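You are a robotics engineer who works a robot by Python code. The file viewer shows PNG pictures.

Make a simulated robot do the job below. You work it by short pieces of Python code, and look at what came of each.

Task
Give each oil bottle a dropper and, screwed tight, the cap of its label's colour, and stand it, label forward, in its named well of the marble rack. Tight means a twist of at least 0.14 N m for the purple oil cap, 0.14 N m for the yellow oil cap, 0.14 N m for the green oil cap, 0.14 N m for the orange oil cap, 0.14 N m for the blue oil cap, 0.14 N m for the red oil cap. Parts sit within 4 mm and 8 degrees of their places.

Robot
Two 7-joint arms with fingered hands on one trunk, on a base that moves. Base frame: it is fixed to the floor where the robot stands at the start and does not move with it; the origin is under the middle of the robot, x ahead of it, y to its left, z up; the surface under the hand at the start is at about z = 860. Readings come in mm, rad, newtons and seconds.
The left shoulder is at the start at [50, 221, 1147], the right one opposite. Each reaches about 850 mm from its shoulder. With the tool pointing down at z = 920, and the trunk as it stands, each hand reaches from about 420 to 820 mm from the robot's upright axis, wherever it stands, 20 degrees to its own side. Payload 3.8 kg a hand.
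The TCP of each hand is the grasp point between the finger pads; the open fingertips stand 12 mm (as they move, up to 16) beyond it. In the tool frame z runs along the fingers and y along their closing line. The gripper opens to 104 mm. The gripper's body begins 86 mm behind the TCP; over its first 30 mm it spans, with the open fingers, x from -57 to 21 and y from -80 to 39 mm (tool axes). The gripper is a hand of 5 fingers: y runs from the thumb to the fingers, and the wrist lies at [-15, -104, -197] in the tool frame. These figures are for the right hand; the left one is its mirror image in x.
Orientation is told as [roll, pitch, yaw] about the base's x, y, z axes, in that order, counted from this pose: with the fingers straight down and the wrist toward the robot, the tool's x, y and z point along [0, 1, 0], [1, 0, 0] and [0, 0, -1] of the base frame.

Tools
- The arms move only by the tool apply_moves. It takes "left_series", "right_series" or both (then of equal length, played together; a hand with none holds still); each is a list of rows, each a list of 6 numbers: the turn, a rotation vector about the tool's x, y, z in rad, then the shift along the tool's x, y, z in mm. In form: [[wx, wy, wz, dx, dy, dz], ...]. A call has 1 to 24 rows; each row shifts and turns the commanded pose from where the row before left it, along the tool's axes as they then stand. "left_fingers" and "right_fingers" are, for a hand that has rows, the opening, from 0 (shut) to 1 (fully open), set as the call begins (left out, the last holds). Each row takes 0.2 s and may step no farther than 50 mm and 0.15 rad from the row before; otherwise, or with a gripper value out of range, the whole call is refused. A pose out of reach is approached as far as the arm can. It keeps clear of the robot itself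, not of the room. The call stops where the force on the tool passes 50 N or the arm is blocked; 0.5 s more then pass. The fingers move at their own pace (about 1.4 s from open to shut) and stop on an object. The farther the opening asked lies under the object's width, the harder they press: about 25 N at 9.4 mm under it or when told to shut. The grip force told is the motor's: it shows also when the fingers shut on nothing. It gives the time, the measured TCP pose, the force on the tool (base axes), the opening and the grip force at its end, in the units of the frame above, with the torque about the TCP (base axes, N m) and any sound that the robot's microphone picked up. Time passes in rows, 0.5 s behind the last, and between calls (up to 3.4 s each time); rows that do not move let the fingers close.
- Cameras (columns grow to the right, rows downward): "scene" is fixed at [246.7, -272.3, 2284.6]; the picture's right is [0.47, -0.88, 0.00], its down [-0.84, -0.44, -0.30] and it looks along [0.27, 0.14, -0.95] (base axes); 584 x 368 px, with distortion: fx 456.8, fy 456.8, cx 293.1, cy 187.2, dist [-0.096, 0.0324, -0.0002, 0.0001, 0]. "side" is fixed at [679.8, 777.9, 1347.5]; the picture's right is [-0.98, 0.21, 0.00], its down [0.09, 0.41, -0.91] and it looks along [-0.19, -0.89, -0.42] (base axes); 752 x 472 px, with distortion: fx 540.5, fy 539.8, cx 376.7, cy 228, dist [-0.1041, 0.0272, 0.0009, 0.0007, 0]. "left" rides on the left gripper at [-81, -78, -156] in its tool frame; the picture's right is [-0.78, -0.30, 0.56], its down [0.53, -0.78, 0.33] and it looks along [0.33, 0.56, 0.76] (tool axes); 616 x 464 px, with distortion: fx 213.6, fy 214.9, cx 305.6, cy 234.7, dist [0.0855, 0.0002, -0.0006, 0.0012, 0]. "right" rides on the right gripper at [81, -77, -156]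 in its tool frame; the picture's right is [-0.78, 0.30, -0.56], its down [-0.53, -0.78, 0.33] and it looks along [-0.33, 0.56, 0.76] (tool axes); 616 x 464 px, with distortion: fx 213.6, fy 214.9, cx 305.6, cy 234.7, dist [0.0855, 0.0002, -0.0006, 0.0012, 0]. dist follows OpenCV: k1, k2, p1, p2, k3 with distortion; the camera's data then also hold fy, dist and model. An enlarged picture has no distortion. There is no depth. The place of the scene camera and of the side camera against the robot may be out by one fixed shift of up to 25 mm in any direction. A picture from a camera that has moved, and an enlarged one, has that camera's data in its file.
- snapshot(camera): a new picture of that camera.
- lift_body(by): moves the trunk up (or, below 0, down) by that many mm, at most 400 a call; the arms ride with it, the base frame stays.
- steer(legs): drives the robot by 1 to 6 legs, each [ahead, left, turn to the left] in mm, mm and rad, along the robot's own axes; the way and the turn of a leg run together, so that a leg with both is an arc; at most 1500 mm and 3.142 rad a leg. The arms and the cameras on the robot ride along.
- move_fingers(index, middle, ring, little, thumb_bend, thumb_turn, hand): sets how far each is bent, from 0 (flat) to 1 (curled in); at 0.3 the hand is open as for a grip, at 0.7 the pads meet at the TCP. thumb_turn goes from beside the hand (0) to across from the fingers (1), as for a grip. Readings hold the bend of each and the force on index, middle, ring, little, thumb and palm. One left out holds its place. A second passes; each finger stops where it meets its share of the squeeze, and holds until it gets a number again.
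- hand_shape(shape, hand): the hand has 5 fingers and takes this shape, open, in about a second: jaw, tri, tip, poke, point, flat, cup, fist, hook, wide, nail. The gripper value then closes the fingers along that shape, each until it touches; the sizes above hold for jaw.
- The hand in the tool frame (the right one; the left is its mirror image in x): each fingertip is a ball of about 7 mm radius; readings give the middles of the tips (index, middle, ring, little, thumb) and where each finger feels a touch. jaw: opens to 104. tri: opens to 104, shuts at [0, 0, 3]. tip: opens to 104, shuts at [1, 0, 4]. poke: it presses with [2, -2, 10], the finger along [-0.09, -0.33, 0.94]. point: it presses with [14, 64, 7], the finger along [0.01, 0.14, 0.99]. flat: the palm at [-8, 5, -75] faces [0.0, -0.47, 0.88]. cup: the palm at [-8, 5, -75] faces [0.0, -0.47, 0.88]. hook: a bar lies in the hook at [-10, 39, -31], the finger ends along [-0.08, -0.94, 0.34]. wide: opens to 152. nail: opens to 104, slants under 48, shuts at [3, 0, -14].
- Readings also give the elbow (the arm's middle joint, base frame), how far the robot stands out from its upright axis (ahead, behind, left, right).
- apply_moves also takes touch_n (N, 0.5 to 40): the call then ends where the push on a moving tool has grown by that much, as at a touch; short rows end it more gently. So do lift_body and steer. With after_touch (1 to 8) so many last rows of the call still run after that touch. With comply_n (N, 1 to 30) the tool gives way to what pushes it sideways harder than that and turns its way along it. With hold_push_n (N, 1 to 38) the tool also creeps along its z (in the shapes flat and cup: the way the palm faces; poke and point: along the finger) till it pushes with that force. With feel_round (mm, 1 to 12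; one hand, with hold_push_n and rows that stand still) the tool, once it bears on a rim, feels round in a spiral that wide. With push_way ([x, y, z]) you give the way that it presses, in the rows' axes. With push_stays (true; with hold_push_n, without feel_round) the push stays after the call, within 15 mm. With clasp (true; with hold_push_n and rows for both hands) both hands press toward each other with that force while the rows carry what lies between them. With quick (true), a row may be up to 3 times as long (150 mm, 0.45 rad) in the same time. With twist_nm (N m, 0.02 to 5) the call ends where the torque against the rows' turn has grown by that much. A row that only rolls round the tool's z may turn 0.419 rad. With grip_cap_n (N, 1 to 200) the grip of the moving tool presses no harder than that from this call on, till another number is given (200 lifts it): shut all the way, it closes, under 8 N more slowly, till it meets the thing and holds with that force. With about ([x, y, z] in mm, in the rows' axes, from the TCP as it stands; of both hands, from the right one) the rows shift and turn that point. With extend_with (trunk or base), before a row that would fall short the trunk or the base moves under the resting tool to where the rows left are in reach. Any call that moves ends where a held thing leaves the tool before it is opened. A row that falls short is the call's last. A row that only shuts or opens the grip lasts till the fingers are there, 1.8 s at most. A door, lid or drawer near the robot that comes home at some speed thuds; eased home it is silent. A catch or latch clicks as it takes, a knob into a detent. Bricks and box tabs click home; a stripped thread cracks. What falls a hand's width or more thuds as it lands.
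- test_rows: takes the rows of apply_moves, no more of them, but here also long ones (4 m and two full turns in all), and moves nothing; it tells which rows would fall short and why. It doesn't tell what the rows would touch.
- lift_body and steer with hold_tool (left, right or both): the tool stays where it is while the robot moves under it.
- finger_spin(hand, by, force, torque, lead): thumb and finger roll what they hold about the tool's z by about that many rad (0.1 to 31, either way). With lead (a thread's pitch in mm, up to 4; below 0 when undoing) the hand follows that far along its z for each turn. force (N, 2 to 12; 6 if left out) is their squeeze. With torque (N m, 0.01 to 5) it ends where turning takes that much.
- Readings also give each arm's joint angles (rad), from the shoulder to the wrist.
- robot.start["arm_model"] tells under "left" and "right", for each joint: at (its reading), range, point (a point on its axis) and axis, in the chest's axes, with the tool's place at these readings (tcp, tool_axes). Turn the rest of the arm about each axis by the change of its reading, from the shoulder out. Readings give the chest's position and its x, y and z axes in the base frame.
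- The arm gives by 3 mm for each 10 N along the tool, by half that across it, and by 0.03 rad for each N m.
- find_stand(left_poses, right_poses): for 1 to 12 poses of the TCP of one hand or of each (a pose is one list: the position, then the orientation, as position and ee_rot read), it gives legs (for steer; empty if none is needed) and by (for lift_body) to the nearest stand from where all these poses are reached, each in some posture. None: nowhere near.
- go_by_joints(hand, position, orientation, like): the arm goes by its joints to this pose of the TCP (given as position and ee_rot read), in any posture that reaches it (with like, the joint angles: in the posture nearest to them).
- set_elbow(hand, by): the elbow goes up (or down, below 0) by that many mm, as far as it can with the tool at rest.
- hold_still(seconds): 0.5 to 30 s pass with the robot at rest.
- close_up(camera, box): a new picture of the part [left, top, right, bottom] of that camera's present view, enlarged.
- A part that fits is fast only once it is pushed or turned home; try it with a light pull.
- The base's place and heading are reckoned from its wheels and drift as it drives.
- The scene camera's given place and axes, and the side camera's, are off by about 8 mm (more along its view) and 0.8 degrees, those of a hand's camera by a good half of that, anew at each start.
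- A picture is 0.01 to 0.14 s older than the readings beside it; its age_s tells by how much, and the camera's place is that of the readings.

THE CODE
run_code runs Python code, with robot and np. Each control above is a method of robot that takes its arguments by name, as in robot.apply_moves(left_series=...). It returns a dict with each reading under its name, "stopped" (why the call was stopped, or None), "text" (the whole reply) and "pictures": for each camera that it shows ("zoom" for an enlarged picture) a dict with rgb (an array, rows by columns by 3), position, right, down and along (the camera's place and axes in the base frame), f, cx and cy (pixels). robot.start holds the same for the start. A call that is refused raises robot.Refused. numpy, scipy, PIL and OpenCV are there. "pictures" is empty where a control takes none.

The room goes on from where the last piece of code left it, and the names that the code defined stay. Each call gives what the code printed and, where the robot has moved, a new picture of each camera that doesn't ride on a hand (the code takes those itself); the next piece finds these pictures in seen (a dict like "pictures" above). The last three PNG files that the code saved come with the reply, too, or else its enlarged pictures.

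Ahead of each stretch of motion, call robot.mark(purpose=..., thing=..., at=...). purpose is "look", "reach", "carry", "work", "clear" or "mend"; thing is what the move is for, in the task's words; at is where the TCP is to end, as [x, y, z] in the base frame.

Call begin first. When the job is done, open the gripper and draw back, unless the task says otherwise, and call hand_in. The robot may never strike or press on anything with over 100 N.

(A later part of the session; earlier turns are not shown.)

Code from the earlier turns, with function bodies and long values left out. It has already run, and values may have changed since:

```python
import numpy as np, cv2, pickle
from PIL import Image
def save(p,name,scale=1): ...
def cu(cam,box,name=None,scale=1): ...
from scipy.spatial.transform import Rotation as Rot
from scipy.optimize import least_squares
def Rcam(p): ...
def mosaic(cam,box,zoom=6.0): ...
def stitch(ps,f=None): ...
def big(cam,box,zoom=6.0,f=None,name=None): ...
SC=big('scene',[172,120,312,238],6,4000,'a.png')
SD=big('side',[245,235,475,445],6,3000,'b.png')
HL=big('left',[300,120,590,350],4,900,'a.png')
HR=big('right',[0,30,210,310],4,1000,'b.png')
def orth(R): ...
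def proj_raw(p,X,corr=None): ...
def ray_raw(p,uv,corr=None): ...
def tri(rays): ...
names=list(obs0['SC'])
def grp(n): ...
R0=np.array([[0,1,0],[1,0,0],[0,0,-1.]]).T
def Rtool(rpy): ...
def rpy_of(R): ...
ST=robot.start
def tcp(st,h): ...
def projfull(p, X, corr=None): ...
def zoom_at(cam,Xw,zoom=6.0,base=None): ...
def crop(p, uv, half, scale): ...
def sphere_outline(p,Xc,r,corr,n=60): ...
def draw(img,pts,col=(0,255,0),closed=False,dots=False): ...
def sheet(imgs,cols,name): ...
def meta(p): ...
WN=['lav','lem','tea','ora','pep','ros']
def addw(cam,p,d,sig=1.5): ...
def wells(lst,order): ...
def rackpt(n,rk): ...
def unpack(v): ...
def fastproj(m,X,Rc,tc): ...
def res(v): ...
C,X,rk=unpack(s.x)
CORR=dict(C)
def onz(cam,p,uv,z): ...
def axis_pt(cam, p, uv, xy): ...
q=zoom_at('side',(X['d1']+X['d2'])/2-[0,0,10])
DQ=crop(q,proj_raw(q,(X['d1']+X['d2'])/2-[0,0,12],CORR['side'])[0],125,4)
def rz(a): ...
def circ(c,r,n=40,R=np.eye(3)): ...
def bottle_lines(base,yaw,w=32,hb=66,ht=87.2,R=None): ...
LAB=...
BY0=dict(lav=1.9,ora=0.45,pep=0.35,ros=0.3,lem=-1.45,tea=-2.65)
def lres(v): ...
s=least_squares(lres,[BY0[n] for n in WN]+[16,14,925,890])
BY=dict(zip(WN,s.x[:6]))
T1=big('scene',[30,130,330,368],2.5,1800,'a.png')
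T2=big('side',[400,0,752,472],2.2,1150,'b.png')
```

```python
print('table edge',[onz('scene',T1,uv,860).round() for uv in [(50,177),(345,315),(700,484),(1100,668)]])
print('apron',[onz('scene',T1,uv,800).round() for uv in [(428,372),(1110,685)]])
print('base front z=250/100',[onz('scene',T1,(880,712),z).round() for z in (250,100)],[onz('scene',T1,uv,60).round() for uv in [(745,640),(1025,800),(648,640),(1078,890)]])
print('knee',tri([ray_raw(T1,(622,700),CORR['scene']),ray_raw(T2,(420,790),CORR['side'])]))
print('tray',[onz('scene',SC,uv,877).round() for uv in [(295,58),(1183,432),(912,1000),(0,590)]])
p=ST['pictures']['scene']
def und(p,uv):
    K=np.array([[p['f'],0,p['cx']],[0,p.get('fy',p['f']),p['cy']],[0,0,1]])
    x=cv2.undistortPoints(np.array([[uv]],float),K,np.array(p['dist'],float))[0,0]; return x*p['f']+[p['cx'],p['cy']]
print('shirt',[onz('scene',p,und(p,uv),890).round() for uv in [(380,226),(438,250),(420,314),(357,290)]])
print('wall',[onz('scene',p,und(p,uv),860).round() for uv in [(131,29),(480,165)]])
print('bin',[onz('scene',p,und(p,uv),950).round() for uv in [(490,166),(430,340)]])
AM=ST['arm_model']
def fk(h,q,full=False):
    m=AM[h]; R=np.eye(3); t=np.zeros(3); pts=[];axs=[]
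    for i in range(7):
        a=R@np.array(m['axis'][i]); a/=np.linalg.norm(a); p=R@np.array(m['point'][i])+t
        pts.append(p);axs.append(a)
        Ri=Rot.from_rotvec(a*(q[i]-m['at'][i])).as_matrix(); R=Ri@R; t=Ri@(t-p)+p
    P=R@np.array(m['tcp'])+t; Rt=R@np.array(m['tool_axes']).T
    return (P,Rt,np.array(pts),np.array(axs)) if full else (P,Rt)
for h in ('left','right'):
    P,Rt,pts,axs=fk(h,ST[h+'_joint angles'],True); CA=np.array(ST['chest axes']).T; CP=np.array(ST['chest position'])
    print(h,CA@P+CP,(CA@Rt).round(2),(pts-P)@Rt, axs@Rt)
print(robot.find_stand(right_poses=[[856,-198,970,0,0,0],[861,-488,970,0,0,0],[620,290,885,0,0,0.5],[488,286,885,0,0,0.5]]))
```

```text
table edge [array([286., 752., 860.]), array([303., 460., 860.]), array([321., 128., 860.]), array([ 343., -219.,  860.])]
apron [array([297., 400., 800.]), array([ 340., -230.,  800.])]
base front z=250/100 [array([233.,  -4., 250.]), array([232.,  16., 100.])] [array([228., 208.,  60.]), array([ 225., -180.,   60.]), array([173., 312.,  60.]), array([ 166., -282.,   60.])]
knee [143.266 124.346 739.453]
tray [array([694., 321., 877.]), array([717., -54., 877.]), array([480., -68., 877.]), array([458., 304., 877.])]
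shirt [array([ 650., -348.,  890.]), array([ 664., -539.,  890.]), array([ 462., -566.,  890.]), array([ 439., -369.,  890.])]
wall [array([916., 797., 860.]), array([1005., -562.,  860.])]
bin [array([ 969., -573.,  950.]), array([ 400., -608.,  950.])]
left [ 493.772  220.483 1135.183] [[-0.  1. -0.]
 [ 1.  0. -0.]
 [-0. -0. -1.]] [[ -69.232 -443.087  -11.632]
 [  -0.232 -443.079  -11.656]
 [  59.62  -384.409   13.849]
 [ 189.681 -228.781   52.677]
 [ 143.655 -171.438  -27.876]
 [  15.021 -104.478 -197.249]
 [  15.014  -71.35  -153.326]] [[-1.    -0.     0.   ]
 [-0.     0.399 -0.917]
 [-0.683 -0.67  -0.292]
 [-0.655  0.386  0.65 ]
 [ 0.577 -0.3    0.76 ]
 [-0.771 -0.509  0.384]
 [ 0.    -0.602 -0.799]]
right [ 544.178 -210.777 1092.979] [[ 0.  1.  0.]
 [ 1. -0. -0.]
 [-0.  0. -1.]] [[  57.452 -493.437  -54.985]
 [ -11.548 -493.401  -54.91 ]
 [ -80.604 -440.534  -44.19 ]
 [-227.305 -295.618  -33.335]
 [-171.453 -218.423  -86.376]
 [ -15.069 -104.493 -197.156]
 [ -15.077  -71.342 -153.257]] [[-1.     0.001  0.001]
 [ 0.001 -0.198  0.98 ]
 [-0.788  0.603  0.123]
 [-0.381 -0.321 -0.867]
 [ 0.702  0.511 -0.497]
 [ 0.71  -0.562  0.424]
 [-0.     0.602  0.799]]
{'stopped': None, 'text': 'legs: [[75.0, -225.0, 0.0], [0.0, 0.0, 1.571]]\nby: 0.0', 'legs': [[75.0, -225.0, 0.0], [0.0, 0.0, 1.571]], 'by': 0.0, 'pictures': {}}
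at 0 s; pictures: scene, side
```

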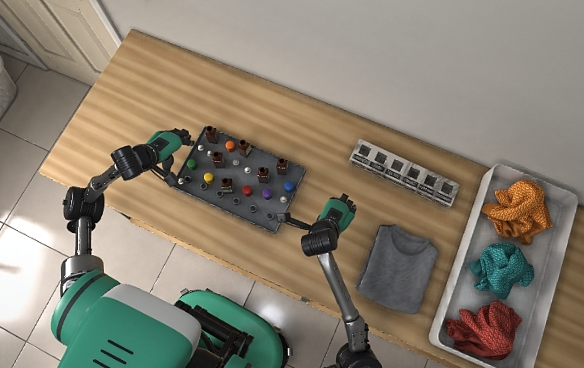

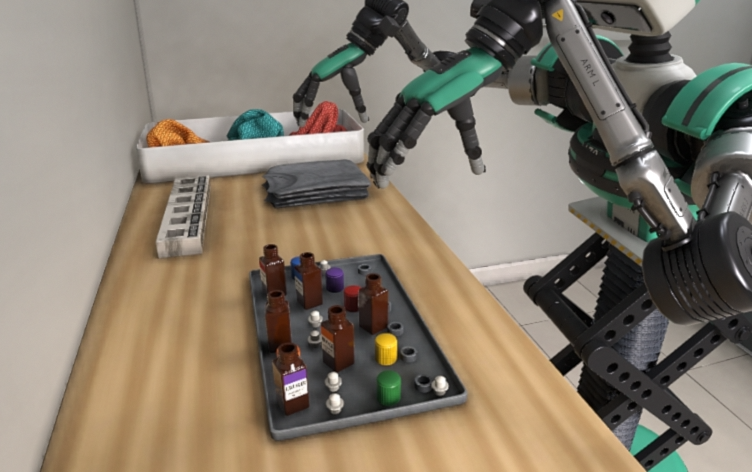

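```python
robot.mark(purpose='reach',thing='lavender oil bottle',at=[669,272,945])
r=robot.hand_shape(shape='tip',hand='left')
r=robot.hand_shape(shape='tri',hand='right'); ST=r
print(r['text'])
HS=big('side',[280,0,520,200],4,2600,'a.png')
h1=big('left',[120,130,400,400],3,800,'b.png')
```

```text
t: 1.8
left_position: [494.1, 221.1, 1135.8]
left_ee_rot: [-0.001, 0.0, 0.0]
left_force: [0.5, 0.0, -1.3]
left_wrist_torque: [0.01, 0.02, -0.01]
left_grip_width: 98.3
left_finger_force: 0.0
left_shape: tip
left_bend: [0.31, 0.93, 0.95, 0.96, 0.3, 0.97]
left_finger forces: [0.0, 0.0, 0.0, 0.0, 0.1, 0.0]
left_fingertips: [[-0.1, 58.5, 1.3], [9.0, -3.0, -47.1], [25.0, -6.2, -55.9], [36.1, -9.4, -61.3], [-0.5, -59.9, 2.3]]
left_joint angles: [1.299, 0.752, -0.457, 1.998, 0.979, -2.011, 0.691]
left_elbow: [264.8, 410.9, 1085.4]
right_position: [544.3, -209.3, 1091.0]
right_ee_rot: [-0.001, 0.001, 0.0]
right_force: [-0.2, 0.0, 0.8]
right_wrist_torque: [0.02, 0.01, -0.03]
right_grip_width: 101.8
right_finger_force: 0.1
right_shape: tri
right_bend: [0.31, 0.3, 0.93, 0.92, 0.3, 0.97]
right_finger forces: [0.0, 0.1, 0.0, 0.0, 0.0, 0.0]
right_fingertips: [[9.9, 58.2, 3.4], [-9.2, 59.6, 3.8], [-25.4, -6.8, -51.6], [-36.3, -8.2, -56.1], [0.4, -59.4, 1.6]]
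right_joint angles: [1.513, 0.908, -0.906, 1.881, -2.046, 1.66, -2.36]
right_elbow: [248.2, -438.5, 1127.3]
trunk travel left (down, up): [-225.0, 231.0]
robot x, y, heading: [-1.4, 4.0, -0.001]
stands out: [620.0, 316.0, 491.0, 516.0]
chest position: [11.3, -0.9, 1153.2]
chest axes: [[0.99, 0.0, -0.1411], [0.0, 1.0, 0.0], [0.1411, 0.0, 0.99]]
at 2 s; pictures: scene, side, a.png, b.png
```

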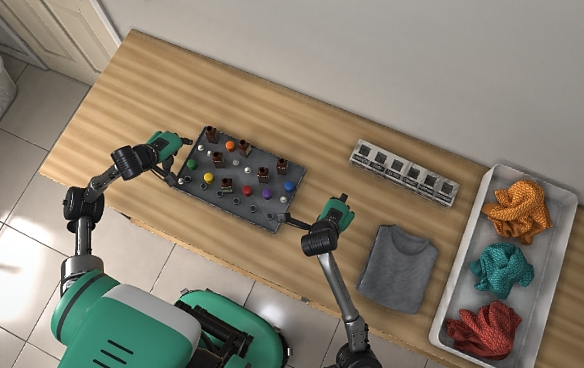

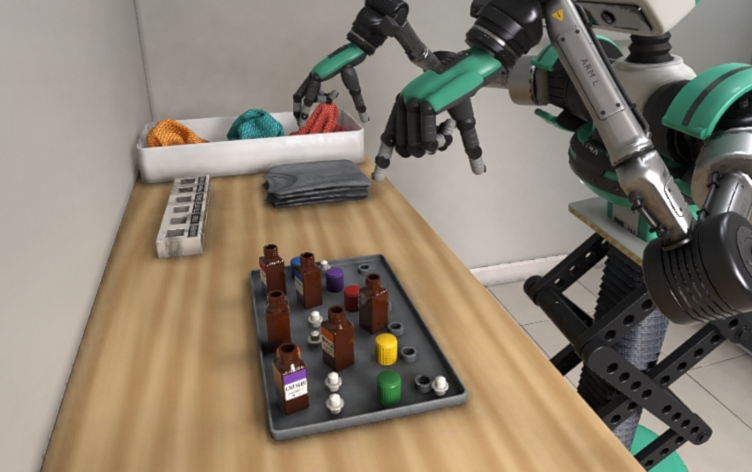

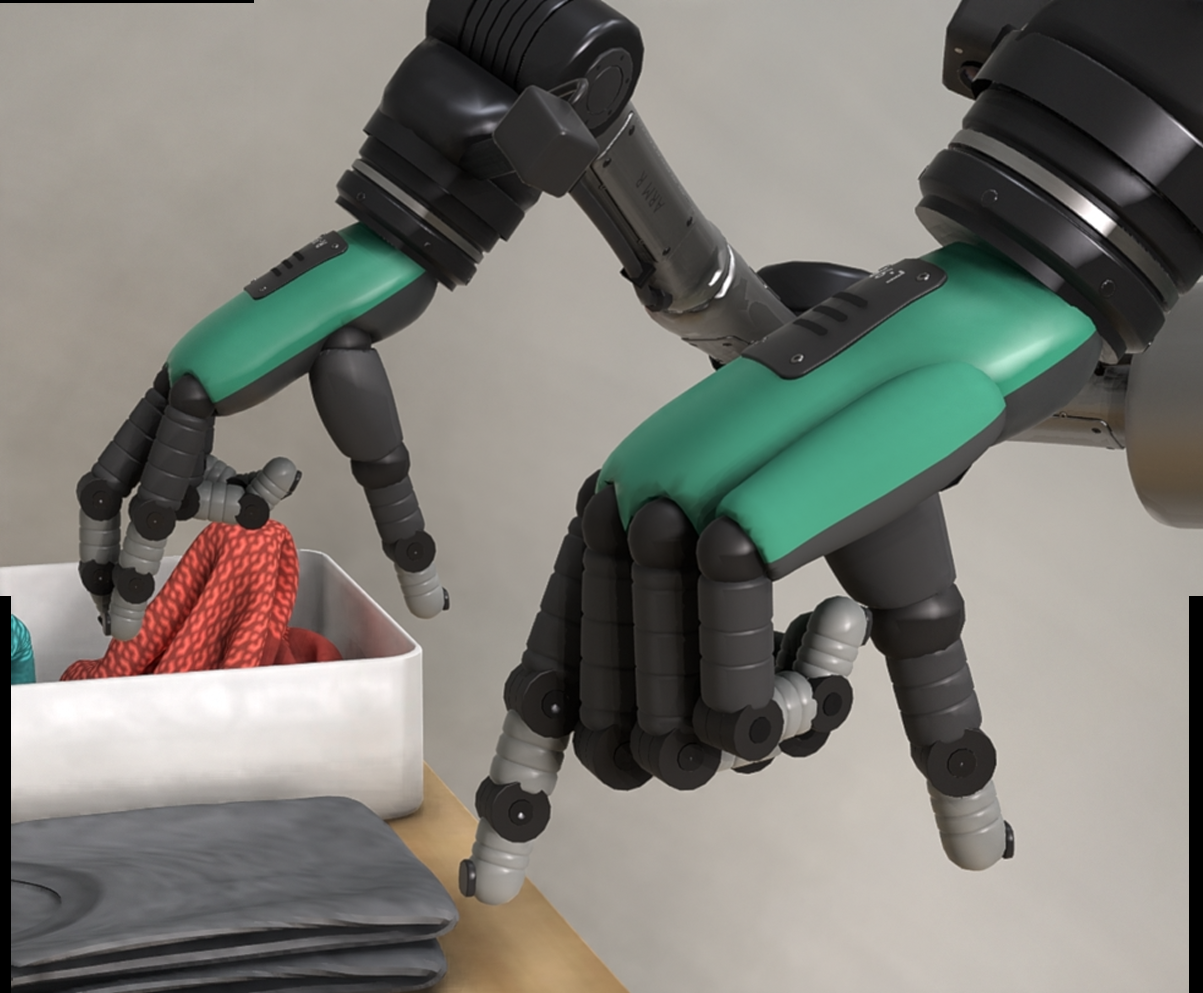

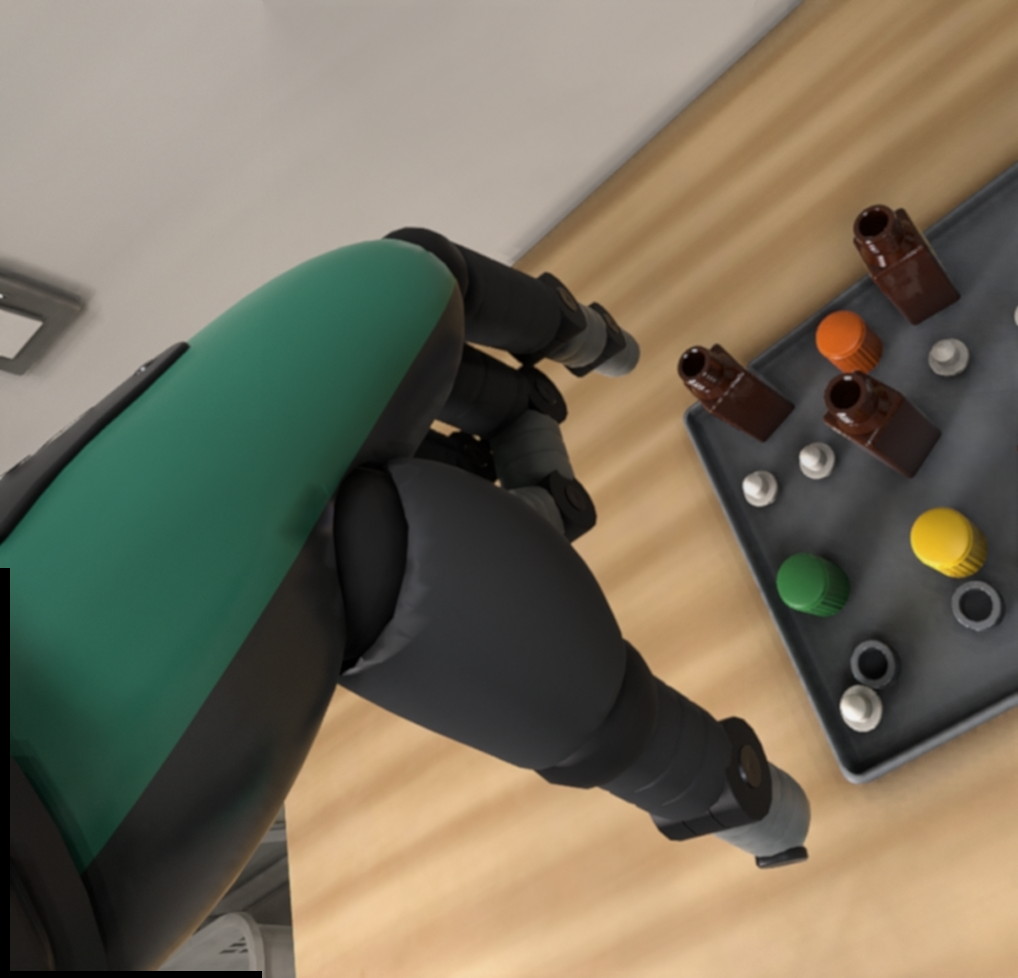

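```python
def on_tool_x(cam,p,uv,h,x,st):
    P,R=tcp(st,h); c,d=ray_raw(p,uv,CORR[cam]); c=R.T@(c-P); d=R.T@d
    return (c+d*(x-c[0])/d[0]).round(1)
for nm,uv,x in [('iPIP',(555,707),0),('iDIP',(520,814),5),('itip',(497,880),0),('mPIP',(626,760),18),('rPIP',(688,757),37),('lPIP',(762,730),53),('lMCP',(728,548),49),('rMCP',(660,528),30),('mMCP',(607,512),10),('lDIP',(830,705),47),('ltip',(843,620),37),('tIP',(961,763),8),('ttip',(972,840),0),('tMCP',(920,615),0),('back',(780,325),10),('flangeTop',(915,200),15),('flangeBot',(1140,355),15)]:
    print('L',nm,on_tool_x('side',HS,uv,'left',x,ST))
for nm,uv,x in [('iMCP',(191,392),14),('iPIP',(153,521),20),('iDIP',(134,585),18),('itip',(124,623),10),('mPIP',(98,498),-2),('mDIP',(96,578),-3),('tbase',(345,345),5),('tMCP',(382,470),3),('tIP',(416,552),8),('ttip',(425,598),0),('cam',(543,143),85),('flT',(340,195),-15),('flB',(465,290),-15),('back',(250,290),-10),('back2',(365,222),-15),('palm',(430,300),0),('w1',(365,128),-15),('w2',(430,30),-15),('w3',(645,50),-15),('w4',(510,240),-15)]:
    print('R',nm,on_tool_x('side',HS,uv,'right',x,ST))
```

```text
L iPIP [  0.   44.2 -36. ]
L iDIP [  5.   53.3 -13. ]
L itip [ 0.  57.5  4.3]
L mPIP [ 18.   32.3 -28.4]
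L rPIP [ 37.   23.8 -34.3]
L lPIP [ 53.   12.7 -44.3]
L lMCP [ 49.   20.6 -81.8]
L rMCP [ 30.   29.6 -82.2]
L mMCP [ 10.   35.8 -81.6]
L lDIP [ 47.   -4.1 -47. ]
L ltip [ 37.   -9.5 -62.5]
L tIP [  8.  -51.4 -19.3]
L ttip [  0.  -59.3   2.9]
L tMCP [  0.  -41.7 -52.7]
L back [  10.    -1.2 -119.5]
L flangeTop [  15.   -27.6 -144.6]
L flangeBot [  15.   -82.  -111.6]
R iMCP [ 14.   29.4 -82.8]
R iPIP [ 20.   46.2 -38. ]
R iDIP [ 18.   54.3 -14.2]
R itip [10.  58.2  1.9]
R mPIP [ -2.   64.3 -42.7]
R mDIP [ -3.   66.8 -12.5]
R tbase [  5.  -29.2 -96.3]
R tMCP [  3.  -42.7 -49.7]
R tIP [  8.  -54.6 -19.1]
R ttip [  0.  -59.5   0.8]
R cam [  85.   -84.5 -171.8]
R flT [ -15.   -31.8 -146.7]
R flB [ -15.   -78.7 -111.9]
R back [ -10.     3.4 -114.7]
R back2 [ -15.   -40.9 -137. ]
R palm [   0.   -62.3 -110.7]
R w1 [ -15.   -41.5 -169.6]
R w2 [ -15.   -65.9 -202.4]
R w3 [ -15.  -146.6 -195. ]
R w4 [ -15.   -96.  -129.4]
at 2 s; pictures: none, as the robot has not moved
```

```python
def hand_caps(h,shape,w):
    # capsules (a,b,r) in the tool frame; w = opening in mm
    y=w/2+7; k=(59-y)/52.0
    C=[]
    MC=dict(i=(12,29,-84),m=(-10,36,-84),r=(-30,30,-83),l=(-47,21,-82))
    for n,xx in zip('imrl',(2,-10,-22,-33)): C.append(((xx,-45,-122),MC[n],14))
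    C+=[((-15,-60,-136),(-15,-104,-197),40),((-40,-104,-197),(10,-104,-197),42),((85,-84,-170),(85,-84,-171),27),((20,-80,-155),(85,-84,-170),11)]
    tb=(5,-29,-96); tm=(3,-42+18*k,-51+3*k); ti=(2,-y+6-16*k,-19+1*k); tt=(0,-y,2.5)
    C+=[(tb,tm,14),(tm,ti,10),(ti,tt,9)]
    def fing(n,xt):
        m=np.array(MC[n],float); tip=np.array([xt,y,3]); f=1.0 if n=='i' else 1.35
        pip=np.array([m[0]+(xt-m[0])*0.5,(45 if n=='i' else 62)-(13 if n=='i' else 18)*k,-37+(-1*k)]); dip=np.array([m[0]+(xt-m[0])*0.8,y+(-5 if n=='i' else 6)*(1-k)+17*k,-13+1*k])
        return [(m,pip,10),(pip,dip,9.5),(dip,tip,8.5)]
    C+=fing('i',0 if shape=='tip' else 9)
    cur=dict(m=[(-11,31,-30),(-10,6,-30),(-9,-3,-47)],r=[(-30,23,-35),(-28,0,-38),(-25,-6,-55)],l=[(-46,12,-44),(-41,-5,-47),(-36,-9,-61)])
    if shape=='tri': C+=fing('m',-9); del cur['m']
    for n,(a,b,c) in cur.items(): C+=[(MC[n],a,10),(a,b,10),(b,c,9)]
    return C
_HC={}
def hand_pts(h,shape,w):
    key=(h,shape,round(w))
    if key not in _HC:
        P=[];Rr=[]
        for a,b,r in hand_caps(h,shape,w):
            a=np.array(a,float);b=np.array(b,float); n=max(2,int(np.linalg.norm(b-a)/(r*0.5))+1)
            for t in np.linspace(0,1,n): P.append(a+(b-a)*t);Rr.append(r)
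        P=np.array(P)
        if h=='left': P=P*[-1,1,1]
        _HC[key]=(P,np.array(Rr))
    return _HC[key]
def hand_world(h,P,R,w):
    p,r=hand_pts(h,'tip' if h=='left' else 'tri',w); return p@R.T+P,r
from scipy.spatial.distance import cdist
def hh_clear(PL,RL,wl,PR,RR_,wr):
    a,ra=hand_world('left',PL,RL,wl); b,rb=hand_world('right',PR,RR_,wr)
    D=cdist(a,b)-ra[:,None]-rb[None]; return D.min()
D2R=np.pi/180
def Rtop(yaw): return rz(yaw*D2R)@R0
def Rside(al,t): return rz(al*D2R)@Rot.from_euler('x',t*D2R).as_matrix()@R0
print(Rside(0,55).round(2))
S=np.array([680,-140,0.])
for t in (45,55,65):
    print('tilt',t,'  L yaw:',list(range(-120,91,30)))
    for al in (-90,-60,-30,0,30):
        print(al,[int(hh_clear(S+[0,0,958],Rtop(ps),36,S+[0,0,908],Rside(al,t),32)) for ps in range(-120,91,30)])
im=HS['rgb'].copy()
for h in ('left','right'):
    P,R=tcp(ST,h); p,r=hand_world(h,P,R,104)
    for q,rr in zip(p[::2],r[::2]): draw(im,sphere_outline(HS,q,rr,CORR['side'],20),(255,255,0))
Image.fromarray(im).resize((800,660)).save('a.png')
```

```text
[[ 0.    1.    0.  ]
 [ 0.57  0.    0.82]
 [ 0.82  0.   -0.57]]
tilt 45   L yaw: [-120, -90, -60, -30, 0, 30, 60, 90]
-90 [0, -8, -21, -24, 2, 3, 0, 3]
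-60 [0, 0, -8, -21, -24, 2, 3, 0]
-30 [3, 0, 0, -8, -21, -24, 2, 3]
0 [0, 3, 0, 0, -8, -21, -24, 2]
30 [1, 0, 3, 0, 0, -8, -21, -24]
tilt 55   L yaw: [-120, -90, -60, -30, 0, 30, 60, 90]
-90 [6, -1, 8, -5, 10, 8, 6, 11]
-60 [8, 6, -1, 8, -5, 10, 8, 6]
-30 [13, 8, 6, -1, 8, -5, 10, 8]
0 [6, 13, 8, 6, -1, 8, -5, 10]
30 [9, 6, 13, 8, 6, -1, 8, -5]
tilt 65   L yaw: [-120, -90, -60, -30, 0, 30, 60, 90]
-90 [12, 16, 16, 13, 19, 13, 12, 15]
-60 [13, 12, 16, 16, 13, 19, 13, 12]
-30 [19, 13, 12, 16, 16, 13, 19, 13]
0 [13, 19, 13, 12, 16, 16, 13, 19]
30 [16, 13, 19, 13, 12, 16, 16, 13]
at 2 s; pictures: a.png
```

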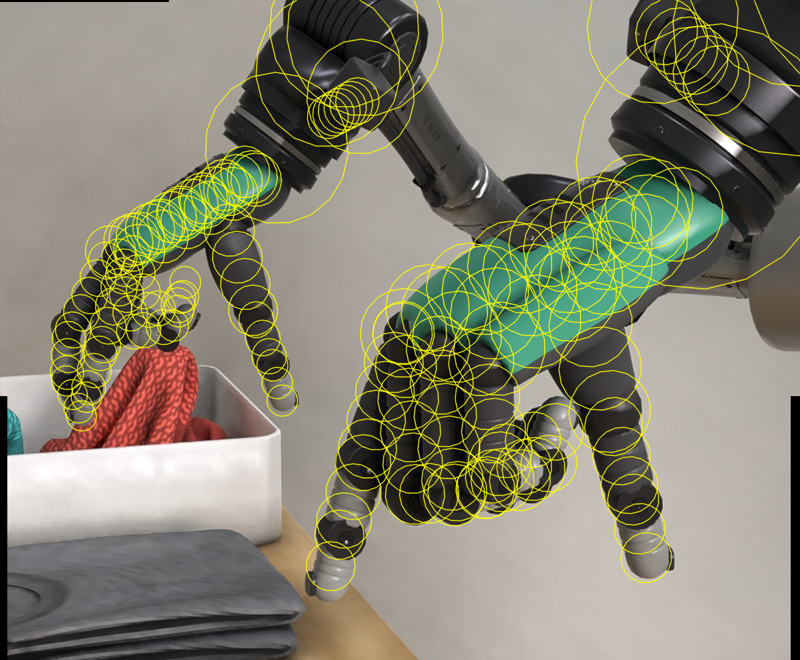

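```python
def rodr(a,t):
    K=np.array([[0,-a[2],a[1]],[a[2],0,-a[0]],[-a[1],a[0],0]]); return np.eye(3)+np.sin(t)*K+(1-np.cos(t))*K@K
AMN={h:dict(ax=np.array(AM[h]['axis'])/np.linalg.norm(AM[h]['axis'],axis=1)[:,None],pt=np.array(AM[h]['point']),at=np.array(AM[h]['at']),tcp=np.array(AM[h]['tcp']),ta=orth(np.array(AM[h]['tool_axes']).T),rg=np.array(AM[h]['range'])) for h in AM}
def fk(h,q):
    m=AMN[h]; R=np.eye(3); t=np.zeros(3); pts=np.zeros((7,3));axs=np.zeros((7,3))
    for i in range(7):
        a=R@m['ax'][i]; p=R@m['pt'][i]+t; pts[i]=p;axs[i]=a
        Ri=rodr(a,q[i]-m['at'][i]); R=Ri@R; t=Ri@(t-p)+p
    return R@m['tcp']+t,R@m['ta'],pts,axs
def ik(h,P,R,q0,CP,CA,it=60,null=0.05):
    Pc=CA.T@(P-CP); Rc=CA.T@R; q=np.array(q0,float); rg=AMN[h]['rg']; mid=rg.mean(1); half=(rg[:,1]-rg[:,0])/2
    for k in range(it):
        p,r,pts,axs=fk(h,q); e=np.r_[(Pc-p)/300,Rot.from_matrix(Rc@r.T).as_rotvec()]
        J=np.r_[np.cross(axs,p-pts).T/300,axs.T]
        Jp=J.T@np.linalg.inv(J@J.T+1e-4*np.eye(6))
        g=-((q-mid)/half)**5/half
        dq=Jp@e+(np.eye(7)-Jp@J)@g*(null if k<it-8 else 0)*10
        dq*=min(1,0.3/(np.abs(dq).max()+1e-9)); q=np.clip(q+dq,rg[:,0],rg[:,1])
    p,r,pts,axs=fk(h,q)
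    err=np.linalg.norm(Pc-p)+300*np.linalg.norm(Rot.from_matrix(Rc@r.T).as_rotvec())
    return q,err,CA@pts[3]+CP,np.minimum(q-rg[:,0],rg[:,1]-q)
CA0=orth(np.array(ST['chest axes']).T); CP0=np.array(ST['chest position'])
def well(n): i=WN.index(n); return np.array([rk[0]+np.sin(rk[2])*i*rk[5],rk[1]-np.cos(rk[2])*i*rk[5],0])
for b in ([100,-30,0],):
    CP=CP0+b
    q=ST['right_joint angles']
    for nm,P,R in [('spot-30',S+[0,0,910],Rside(-30,58)),('spot-60',S+[0,0,910],Rside(-60,58)),('spot-90',S+[0,0,910],Rside(-89,58)),('lav',well('lav')+[0,0,915],Rside(-89,58)),('ora',well('ora')+[0,0,915],Rside(-89,58)),('ros',well('ros')+[0,0,915],Rside(-89,58)),('ros up',well('ros')+[0,0,960],Rside(-89,58))]:
        q,e,el,mg=ik('right',P,R,q,CP,CA0); print(nm,round(e,1),q.round(2),el.round(),mg.min().round(2))
    for nm,P in [('spot',S+[0,0,960]),('lav',X['lav']),('d5',X['d5']),('ros',X['ros']),('ora',X['ora'])]:
        out=[]
        for sg in (-1,1):
            q=ST['left_joint angles']
            for yaw in range(0,181,20):
                q,e,el,mg=ik('left',P,Rtop(sg*yaw),q,CP,CA0,30)
                if e>2: break
                out.append((sg*yaw,int(el[2]),round(float(mg.min()),1)))
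        print(nm,sorted(set(out)))
```

```text
spot-30 0.0 [ 0.39  0.64 -0.45  2.02 -2.83  0.82 -1.5 ] [ 236. -416.  920.] 0.03
spot-60 7.7 [ 1.88  0.64 -2.2   2.05 -2.86  1.37  0.14] [ 398. -408. 1172.] 0.0
spot-90 0.0 [ 1.98  0.2  -2.29  1.78 -2.28  1.67  0.49] [ 436. -288. 1206.] 0.28
lav 0.0 [ 1.73  0.2  -2.1   1.03 -2.47  1.31  0.  ] [ 442. -284. 1137.] 0.39
ora 0.0 [ 1.72  0.6  -2.05  1.17 -2.64  1.1  -0.08] [ 407. -395. 1137.] 0.22
ros 0.0 [ 1.66  0.76 -1.97  1.03 -2.69  0.87 -0.21] [ 380. -433. 1125.] 0.18
ros up 0.0 [ 1.73  0.81 -1.92  1.11 -2.64  0.92 -0.31] [ 373. -444. 1141.] 0.22
spot [(-100, 1127, 0.3), (-80, 1111, 0.5), (-60, 1112, 0.6), (-40, 1118, 0.6), (-20, 1123, 0.5), (0, 1112, 0.4), (20, 1155, 0.3), (40, 1168, 0.2)]
lav [(-120, 1138, 0.1), (-100, 1118, 0.3), (-80, 1094, 0.5), (-60, 1079, 0.7), (-40, 1073, 0.8), (-20, 1068, 0.8), (0, 1052, 0.7), (20, 1073, 0.5), (40, 1103, 0.4), (60, 1145, 0.3), (80, 1187, 0.2), (100, 1208, 0.2), (120, 1210, 0.1), (140, 1197, 0.0)]
d5 [(-180, 1150, 0.1), (-160, 1128, 0.1), (-140, 1104, 0.2), (-120, 1085, 0.3), (-100, 1084, 0.5), (-80, 1079, 0.6), (-60, 1035, 0.4), (-40, 1009, 0.3), (-20, 998, 0.1), (0, 1000, 0.1), (20, 1036, 0.0), (40, 1106, 0.0), (60, 1082, 0.1), (80, 1113, 0.0), (100, 1156, 0.0)]
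ros [(-120, 1124, 0.3), (-100, 1102, 0.6), (-80, 1091, 0.7), (-60, 1091, 0.9), (-40, 1093, 0.9), (-20, 1090, 0.7), (0, 1071, 0.5), (20, 1131, 0.4), (40, 1184, 0.4), (60, 1208, 0.3), (80, 1205, 0.2), (100, 1182, 0.0)]
ora [(-180, 1183, 0.0), (-160, 1167, 0.1), (-140, 1146, 0.2), (-120, 1121, 0.3), (-100, 1097, 0.5), (-80, 1082, 0.6), (-60, 1081, 0.7), (-40, 1085, 0.5), (-20, 1080, 0.4), (0, 1059, 0.4), (20, 1087, 0.4), (40, 1130, 0.3), (60, 1186, 0.2), (80, 1225, 0.2), (100, 1243, 0.2), (120, 1248, 0.1)]
at 2 s; pictures: none, as the robot has not moved
```

```python
def swivel(h,pts):
    Sh,E,W=pts[1],pts[3],pts[5]; n=(W-Sh)/np.linalg.norm(W-Sh)
    dn=np.array([0,0,-1.]);dn-=n*(dn@n);dn/=np.linalg.norm(dn); out=np.cross(n,dn)*(1 if h=='left' else -1)
    e=E-Sh; return np.arctan2(e@out,e@dn)
def iks(h,P,R,sw,q0,CP,CA,it=40):
    # no joint limits; swivel given (0 = elbow down, 90 deg = out to the side)
    Pc=CA.T@(P-CP); Rc=CA.T@R; q=np.array(q0,float)
    for k in range(it):
        p,r,pts,axs=fk(h,q); s0=swivel(h,pts)
        e=np.r_[(Pc-p)/300,Rot.from_matrix(Rc@r.T).as_rotvec(),(sw-s0)*0.5]
        if np.abs(e).max()<1e-4: break
        Js=np.zeros(7)
        for j in range(4):
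            pp=pts.copy(); pp[j+1:]+=1e-4*np.cross(axs[j],pts[j+1:]-pts[j]); Js[j]=(swivel(h,pp)-s0)/1e-4*0.5
        J=np.r_[np.cross(axs,p-pts).T/300,axs.T,Js[None]]
        dq=np.linalg.solve(J.T@J+1e-5*np.eye(7),J.T@e); dq*=min(1,0.35/(np.abs(dq).max()+1e-9)); q=q+dq; q[3]=max(q[3],0.15)
    return q,np.abs(e).max(),pts@CA.T+CP
for h in ('left','right'): print(h,np.degrees(swivel(h,fk(h,ST[h+'_joint angles'])[2])))
CP=CP0+[100,-80,0]; S=np.array([640,-190,0.])
for nm,P,al in [('spot',S,0),('spot',S,-30),('spot',S,-50),('spot',S,-70),('lav',well('lav'),-89),('ros',well('ros'),-89),('lav',well('lav'),1)]:
    for sw in (20,50,80,110):
        q,e,pts=iks('right',P+[0,0,912],Rside(al,56),sw*D2R,[1.2,0.6,-1.4,1.6,-2.6,1.0,-0.6],CP,CA0)
        print(nm,al,sw,round(e,3),q.round(2),pts[3].round())
```

```text
left 47.31816218532857
right 67.42453622347742
spot 0 20 0.0 [ 0.34  0.35 -0.04  1.89 -2.09  1.14 -2.61] [ 234. -400.  884.]
spot 0 50 0.0 [ 0.45  0.78 -0.39  1.89 -1.86  0.77 -2.42] [ 242. -499.  951.]
spot 0 80 0.0 [ 0.96  1.12 -1.1   1.88 -1.63  0.38 -2.29] [ 271. -553. 1055.]
spot 0 110 0.0 [ 1.95  1.06 -2.26  1.88 -2.44 -0.05 -1.15] [ 312. -546. 1167.]
spot -30 20 0.0 [ 0.15  0.31 -0.19  2.17 -2.85  0.99 -1.88] [ 183. -387.  869.]
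spot -30 50 0.0 [ 0.34  0.77 -0.49  2.17 -2.88  0.87 -1.36] [ 219. -496.  938.]
spot -30 80 0.0 [ 0.96  1.11 -1.2   2.17 -3.    0.78 -0.77] [ 271. -551. 1049.]
spot -30 110 0.0 [ 1.96  1.01 -2.3   2.17 -3.17  0.75 -0.14] [ 324. -538. 1171.]
spot -50 20 0.0 [ 0.18  0.29 -0.4   2.21 -3.41  1.16 -1.38] [ 188. -374.  866.]
spot -50 50 0.0 [ 0.47  0.7  -0.74  2.21 -3.3   1.26 -0.92] [ 248. -476.  932.]
spot -50 80 0.0 [ 1.11  0.95 -1.41  2.21 -3.15  1.29 -0.46] [ 313. -522. 1042.]
spot -50 110 0.0 [ 1.87  0.83 -2.2   2.21 -3.    1.26  0.  ] [ 366. -501. 1165.]
spot -70 20 0.0 [ 0.3   0.21 -0.61  2.12 -3.79  1.48 -1.06] [ 220. -346.  866.]
spot -70 50 0.0 [ 0.66  0.55 -0.96  2.12 -3.49  1.68 -0.68] [ 295. -433.  929.]
spot -70 80 0.0 [ 1.22  0.71 -1.52  2.12 -3.12  1.76 -0.25] [ 364. -469. 1035.]
spot -70 110 0.0 [ 1.8   0.59 -2.1   2.12 -2.76  1.67  0.18] [ 408. -444. 1156.]
lav -89 20 0.0 [ 1.03 -0.16 -0.5   0.88 -3.89  1.32 -0.7 ] [ 389. -243.  986.]
lav -89 50 0.0 [ 1.18  0.02 -0.96  0.88 -3.44  1.43 -0.51] [ 411. -283. 1014.]
lav -89 80 0.0 [ 1.4   0.1  -1.44  0.88 -2.99  1.44 -0.3 ] [ 431. -303. 1061.]
lav -89 110 0.0 [ 1.63  0.07 -1.93  0.88 -2.54  1.37 -0.11] [ 442. -296. 1113.]
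ros -89 20 0.0 [ 0.89  0.31 -0.2   1.09 -3.58  1.   -1.05] [ 362. -385.  962.]
ros -89 50 0.0 [ 1.02  0.56 -0.7   1.09 -3.26  1.07 -0.77] [ 363. -442. 1002.]
ros -89 80 0.0 [ 1.32  0.72 -1.32  1.09 -2.94  1.06 -0.48] [ 374. -472. 1064.]
ros -89 110 0.0 [ 1.69  0.69 -2.    1.09 -2.63  0.98 -0.2 ] [ 392. -468. 1131.]
lav 1 20 0.002 [ 1.39  0.15 -0.42  0.19 -1.59  0.93 -3.35] [ 435. -335. 1083.]
lav 1 50 4.29 [-2.44  0.67 -3.53  0.15  2.75  1.55 -0.21] [   6. -477. 1334.]
lav 1 80 1.955 [  1.66  -0.12 -10.4    0.5    8.58   1.07  -3.71] [ 443. -307. 1129.]
lav 1 110 2.078 [  1.56  -0.04 -10.68   0.28   8.79   1.04  -3.59] [ 439. -322. 1099.]
at 2 s; pictures: none, as the robot has not moved
```

```python
ZT=865.0
print('rim',tri([ray_raw(SC,(295,62),CORR['scene']),ray_raw(SD,(178,1110),CORR['side']),ray_raw(HL,(55,512),CORR['left'])]),tri([ray_raw(SC,(1175,438),CORR['scene']),ray_raw(SD,(55,205),CORR['side']),ray_raw(HR,(828,594),CORR['right'])]),tri([ray_raw(SC,(908,992),CORR['scene']),ray_raw(SD,(785,110),CORR['side']),ray_raw(HR,(378,1160),CORR['right'])]))
def sd_cyl(p,c,r,z0,z1):
    a=np.linalg.norm(p[:,:2]-c[:2],axis=1)-r; b=np.maximum(z0-p[:,2],p[:,2]-z1)
    return np.minimum(np.maximum(a,b),0)+np.hypot(np.maximum(a,0),np.maximum(b,0))
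def sd_box(p,c,yaw,hx,hy,z0,z1):
    l=(p-[c[0],c[1],(z0+z1)/2])@rz(yaw); d=np.abs(l)-[hx,hy,(z1-z0)/2]
    return np.minimum(d.max(1),0)+np.linalg.norm(np.maximum(d,0),axis=1)
TRC=np.array([587.3,125.7]);TRY=0.058
def sd_obj(p,n):
    if n=='rim':
        o=[]
        for dx,dy,hx,hy in [(116,0,3,188),(-116,0,3,188),(0,185,119,3),(0,-185,119,3)]:
            o.append(sd_box(p,TRC+rz(TRY)[:2,:2]@[dx,dy],TRY,hx,hy,860,877))
        return np.min(o,0)
    if n=='rack': return sd_box(p,(well('tea')+well('ora'))/2+[-8,0,0],rk[2],39.6,178,860,rk[3])
    if n=='table': return p[:,2]-860
    if n=='shirt': return sd_box(p,[555,-455],0.1,108,105,860,905)
    if n.startswith('in_'):
        c=well(n[3:]); return np.minimum(sd_box(p,c,rk[2],16,16,865,931),sd_cyl(p,c,15,931,971))
    g=grp(n); c=X[n]
    if g=='b': return np.minimum(sd_box(p,c,BY[n],16,16,ZT,ZT+65),sd_cyl(p,c,11.5,ZT,ZT+86))
    if g=='c': return sd_cyl(p,c,15,ZT,ZT+31)
    if g=='d': return np.minimum(sd_cyl(p,c,10.5,ZT,876),sd_cyl(p,c,6.4,ZT,889))
    return sd_cyl(p,c,11.5,ZT,875.5)
def clear(h,P,R,w,objs):
    p,r=hand_world(h,P,R,w); d={n:(sd_obj(p,n)-r).min() for n in objs}; n=min(d,key=d.get); return d[n],n
def pickz(n): return dict(b=945.5,c=890.0,d=886.5)[grp(n)]
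def pickw(n): return dict(b=38,c=46,d=28)[grp(n)]
def table_for(seq):
    left=set(names)|{'rim'}
    print('      ',' '.join('%4d'%y for y in range(-135,106,15)))
    for n in seq:
        left.discard(n)
        print('%-6s'%n,' '.join('%4d'%clear('left',np.r_[X[n][:2],pickz(n)],Rtop(y),pickw(n),left)[0] for y in range(-135,106,15)))
table_for(['lav','d1','c_lav','lem','d3','c_lem','tea','d5','c_tea','ora','d2','c_ora','pep','d4','c_pep','ros','d6','c_ros'])
table_for(['tea','d5','c_tea','lav','d1','c_lav'])
```

```text
rim [692.444 320.348 873.897] [714.356 -52.101 873.747] [482.812 -64.9   874.901]
       -135 -120 -105  -90  -75  -60  -45  -30  -15    0   15   30   45   60   75   90  105
lav      37   38   43   45   46   49   50   48   48   47   43   41   41   43   46   45   46
d1        0   -1   -2   -2   -2   -1    0    1    5   10    8    3    0   -1   -2   -2   -2
c_lav     0    4   10    3   -2   -4   -8  -11   -7   -3   -3   -7   -7   -3    2    9    5
lem      45   42   40   39   39   38   36   37   40   45   48   48   45   40   40   39   39
d3        7    6    0   -3   -4   -4   -3    0    0   -6   -9  -11  -17  -11  -11   -8   -7
c_lem     3    5    0   -3   -6   -2   -5    2    0   -1   -5    1   11   14   11    8    9
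tea      41   43   45   43   42   42   44   42   43   44   45   40   38   39   42   43   42
d5       -1   -2   -2   -2   -2   -2   -2    0   -1   -1   -1    0   -1   -2   -2   -2   -2
c_tea     1    1    1    1    1    1    1    3    8    5    5    5    2    1    1    1    1
ora      49   47   47   47   49   52   48   45   43   43   44   46   49   47   47   47   49
d2       26   24   21   21   21   17   14   14   19   25   33   38   34   29   25   24   24
c_ora     3    7   13   20   16   10    5    2    1    1    1    1    3    7   13   20   16
pep      32   29   25   23   20   16   12   11   14   20   28   36   42   39   33   26   20
d4       18   22   29   37   45   49   44   38   31   26   23   23   25   29   35   34   31
c_pep     1    1    2    2    2   -2   -4   -6   -3   -2   -1    1   -3    0    2    2    2
ros      57   58   60   62   61   59   58   57   57   57   57   57   57   58   60   62   61
d6       -1   -2   -2   -2   -2   -2   -1    0    4    8    5    1   -1   -2   -2   -2   -2
c_ros    12   14   18   24   20   13    7    4    4    6   12   14   12   13   18   24   20
       -135 -120 -105  -90  -75  -60  -45  -30  -15    0   15   30   45   60   75   90  105
tea      41   43   45   43   42   42   44   42   43   44   45   40   38   39   42   43   42
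d5       -1   -2   -2   -2   -2   -2   -2    0   -1   -1   -1    0   -1   -2   -2   -2   -2
c_tea     1    1    1    1    1    1    1    3    8    5    5    5    2    1    1    1    1
lav      37   38   43   45   46   49   50   48   48   47   43   41   41   43   46   45   46
d1        0   -1   -2   -2   -2   -1    0    1    5   10    8    3    0   -1   -2   -2   -2
c_lav     0    4   10    3   -2   -4   -8  -11   -7   -3   -3   -7   -7   -3    2    9    5
at 2 s; pictures: none, as the robot has not moved
```

```python
for t in (50,56,62):
  for w in (32,40,46):
    for nb in ('in_lem','in_ora','rack'):
        P=well('tea')+[0,0,865+52]; R=Rside(-89,t)
        print(t,w,nb,'down',[int(clear('right',P+[0,0,dz],R,w,[nb])[0]) for dz in (0,15,30,45)],'back',[int(clear('right',P-R[:,2]*d,R,w,[nb])[0]) for d in (10,20,30,45)])
table_for(['ros','d6','c_ros','pep','d4','c_pep','ora','d3','c_ora','tea','d5','c_tea','lem','d2','c_lem','lav','d1','c_lav'])
```

```text
50 32 in_lem down [3, 7, 7, 8] back [5, 8, 11, 19]
50 32 in_ora down [-5, -3, 0, 1] back [0, 6, 11, 20]
50 32 rack down [6, 21, 36, 51] back [12, 19, 25, 35]
50 40 in_lem down [1, 5, 5, 5] back [3, 5, 7, 17]
50 40 in_ora down [-7, -6, -1, 0] back [-2, 3, 9, 17]
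50 40 rack down [6, 21, 36, 51] back [12, 19, 25, 35]
50 46 in_lem down [0, 2, 3, 3] back [1, 2, 4, 15]
50 46 in_ora down [-9, -7, -3, -2] back [-3, 2, 7, 15]
50 46 rack down [6, 21, 36, 51] back [12, 19, 25, 35]
56 32 in_lem down [3, 8, 8, 8] back [5, 8, 11, 19]
56 32 in_ora down [-4, -4, 0, 1] back [0, 6, 11, 20]
56 32 rack down [6, 19, 32, 47] back [11, 17, 22, 31]
56 40 in_lem down [1, 5, 5, 5] back [3, 5, 7, 17]
56 40 in_ora down [-7, -7, -1, 0] back [-1, 4, 8, 18]
56 40 rack down [6, 19, 32, 47] back [11, 17, 22, 31]
56 46 in_lem down [0, 2, 3, 3] back [1, 2, 4, 15]
56 46 in_ora down [-9, -9, -3, -2] back [-3, 2, 6, 16]
56 46 rack down [6, 19, 32, 47] back [11, 17, 22, 31]
62 32 in_lem down [3, 8, 8, 8] back [6, 9, 11, 20]
62 32 in_ora down [-4, -4, 1, 1] back [0, 5, 11, 20]
62 32 rack down [3, 12, 26, 40] back [9, 15, 19, 26]
62 40 in_lem down [1, 5, 5, 5] back [3, 5, 8, 17]
62 40 in_ora down [-7, -7, -1, 0] back [-1, 3, 8, 17]
62 40 rack down [3, 12, 26, 40] back [9, 15, 19, 26]
62 46 in_lem down [0, 2, 3, 3] back [1, 2, 5, 16]
62 46 in_ora down [-9, -9, -2, -2] back [-2, 1, 5, 16]
62 46 rack down [3, 12, 26, 40] back [9, 15, 19, 26]
       -135 -120 -105  -90  -75  -60  -45  -30  -15    0   15   30   45   60   75   90  105
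ros      43   38   32   26   20   15   13   14   18   23   29   34   32   29   25   23   20
d6       -1   -2   -2   -2   -2   -2   -1    0   -4   -9   -9   -6   -1   -2   -2   -2   -2
c_ros     6    0   -3   -4    0    1    4    4    0    0   -5   -7   -6   -3   -3    1    0
pep      41   42   44   47   51   54   57   52   48   44   42   41   41   42   44   47   51
d4        5   11    9    9    0   -4   -8   -6   -3    2    0    3   -1    3    5    4    7
c_pep     1    1    2    2    2    1    1    1    5   11    7    2    1    1    2    2    2
ora      38   39   40   41   42   40   36   34   35   40   42   38   36   38   43   47   45
d3       -5   -8  -13  -17  -16  -15  -14  -10  -10  -13  -13   -7    1    1    6   13    8
c_ora   -14  -10   -9  -12  -13  -11   -6    1    1    0   -4   -3    1   -1   -8   -9   -7
tea      54   51   48   47   48   50   54   58   58   58   59   59   54   51   48   47   48
d5       -1   -2   -2   -2   -2   -2   -2    0   -1   -1   -1    0   -1   -2   -2   -2   -2
c_tea     1    1    1    1    1    1    1    3    8    5    5    5    2    1    1    1    1
lem      57   57   58   60   59   57   57   57   57   57   57   57   57   57   58   60   59
d2        2    4   -3   -7   -8  -11  -12   -8   -6   -3   -5   -6   -4    0    0   -2    0
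c_lem    11   14   15   19   15   10    5    3    3    3    3    5   11   14   15   19   16
lav      57   57   58   58   56   52   50   48   48   49   51   55   57   57   58   58   56
d1        0   -1   -2   -2   -2   -1    0    1    5   10    8    3    0   -1   -2   -2   -2
c_lav    23   27   33   33   33   28   22   17   16   18   23   23   23   27   32   34   34
at 2 s; pictures: none, as the robot has not moved
```

```python
robot.mark(purpose='reach',thing='lavender oil bottle',at=[669,272,945])
ST0=ST
ST=robot.steer(legs=[[105,-60,0]])
print(ST['text'])
```

```text
t: 3.7
left_position: [600.2, 159.2, 1134.5]
left_ee_rot: [-0.001, 0.002, 0.0]
left_force: [0.3, 0.4, 0.8]
left_wrist_torque: [-0.02, 0.0, 0.01]
left_grip_width: 98.3
left_finger_force: 0.0
left_shape: tip
left_bend: [0.31, 0.93, 0.95, 0.96, 0.3, 0.97]
left_finger forces: [0.0, 0.0, 0.1, 0.0, 0.0, 0.0]
left_fingertips: [[-0.1, 58.5, 1.3], [9.0, -3.0, -47.1], [25.0, -6.2, -55.9], [36.1, -9.4, -61.3], [-0.5, -59.9, 2.3]]
left_joint angles: [1.299, 0.752, -0.456, 1.998, 0.979, -2.011, 0.691]
left_elbow: [370.3, 352.7, 1081.0]
right_position: [650.6, -270.4, 1090.2]
right_ee_rot: [-0.001, 0.003, 0.0]
right_force: [-0.3, 0.7, 0.1]
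right_wrist_torque: [0.01, 0.01, 0.02]
right_grip_width: 101.8
right_finger_force: 0.1
right_shape: tri
right_bend: [0.31, 0.3, 0.95, 0.96, 0.3, 0.97]
right_finger forces: [0.1, 0.0, 0.0, 0.0, 0.0, 0.1]
right_fingertips: [[9.9, 58.2, 3.4], [-9.2, 59.6, 3.8], [-25.3, -8.2, -55.1], [-37.0, -8.1, -62.2], [-0.3, -60.8, 2.1]]
right_joint angles: [1.513, 0.908, -0.906, 1.881, -2.046, 1.66, -2.36]
right_elbow: [353.4, -495.5, 1127.7]
trunk travel left (down, up): [-225.0, 231.0]
robot x, y, heading: [107.4, -59.8, -0.001]
stands out: [621.0, 378.0, 490.0, 516.0]
chest position: [118.8, -60.8, 1152.2]
chest axes: [[0.9899, -0.0007, -0.1421], [0.0008, 1.0, 0.0007], [0.1421, -0.0008, 0.9899]]
at 4 s; pictures: scene, side
```

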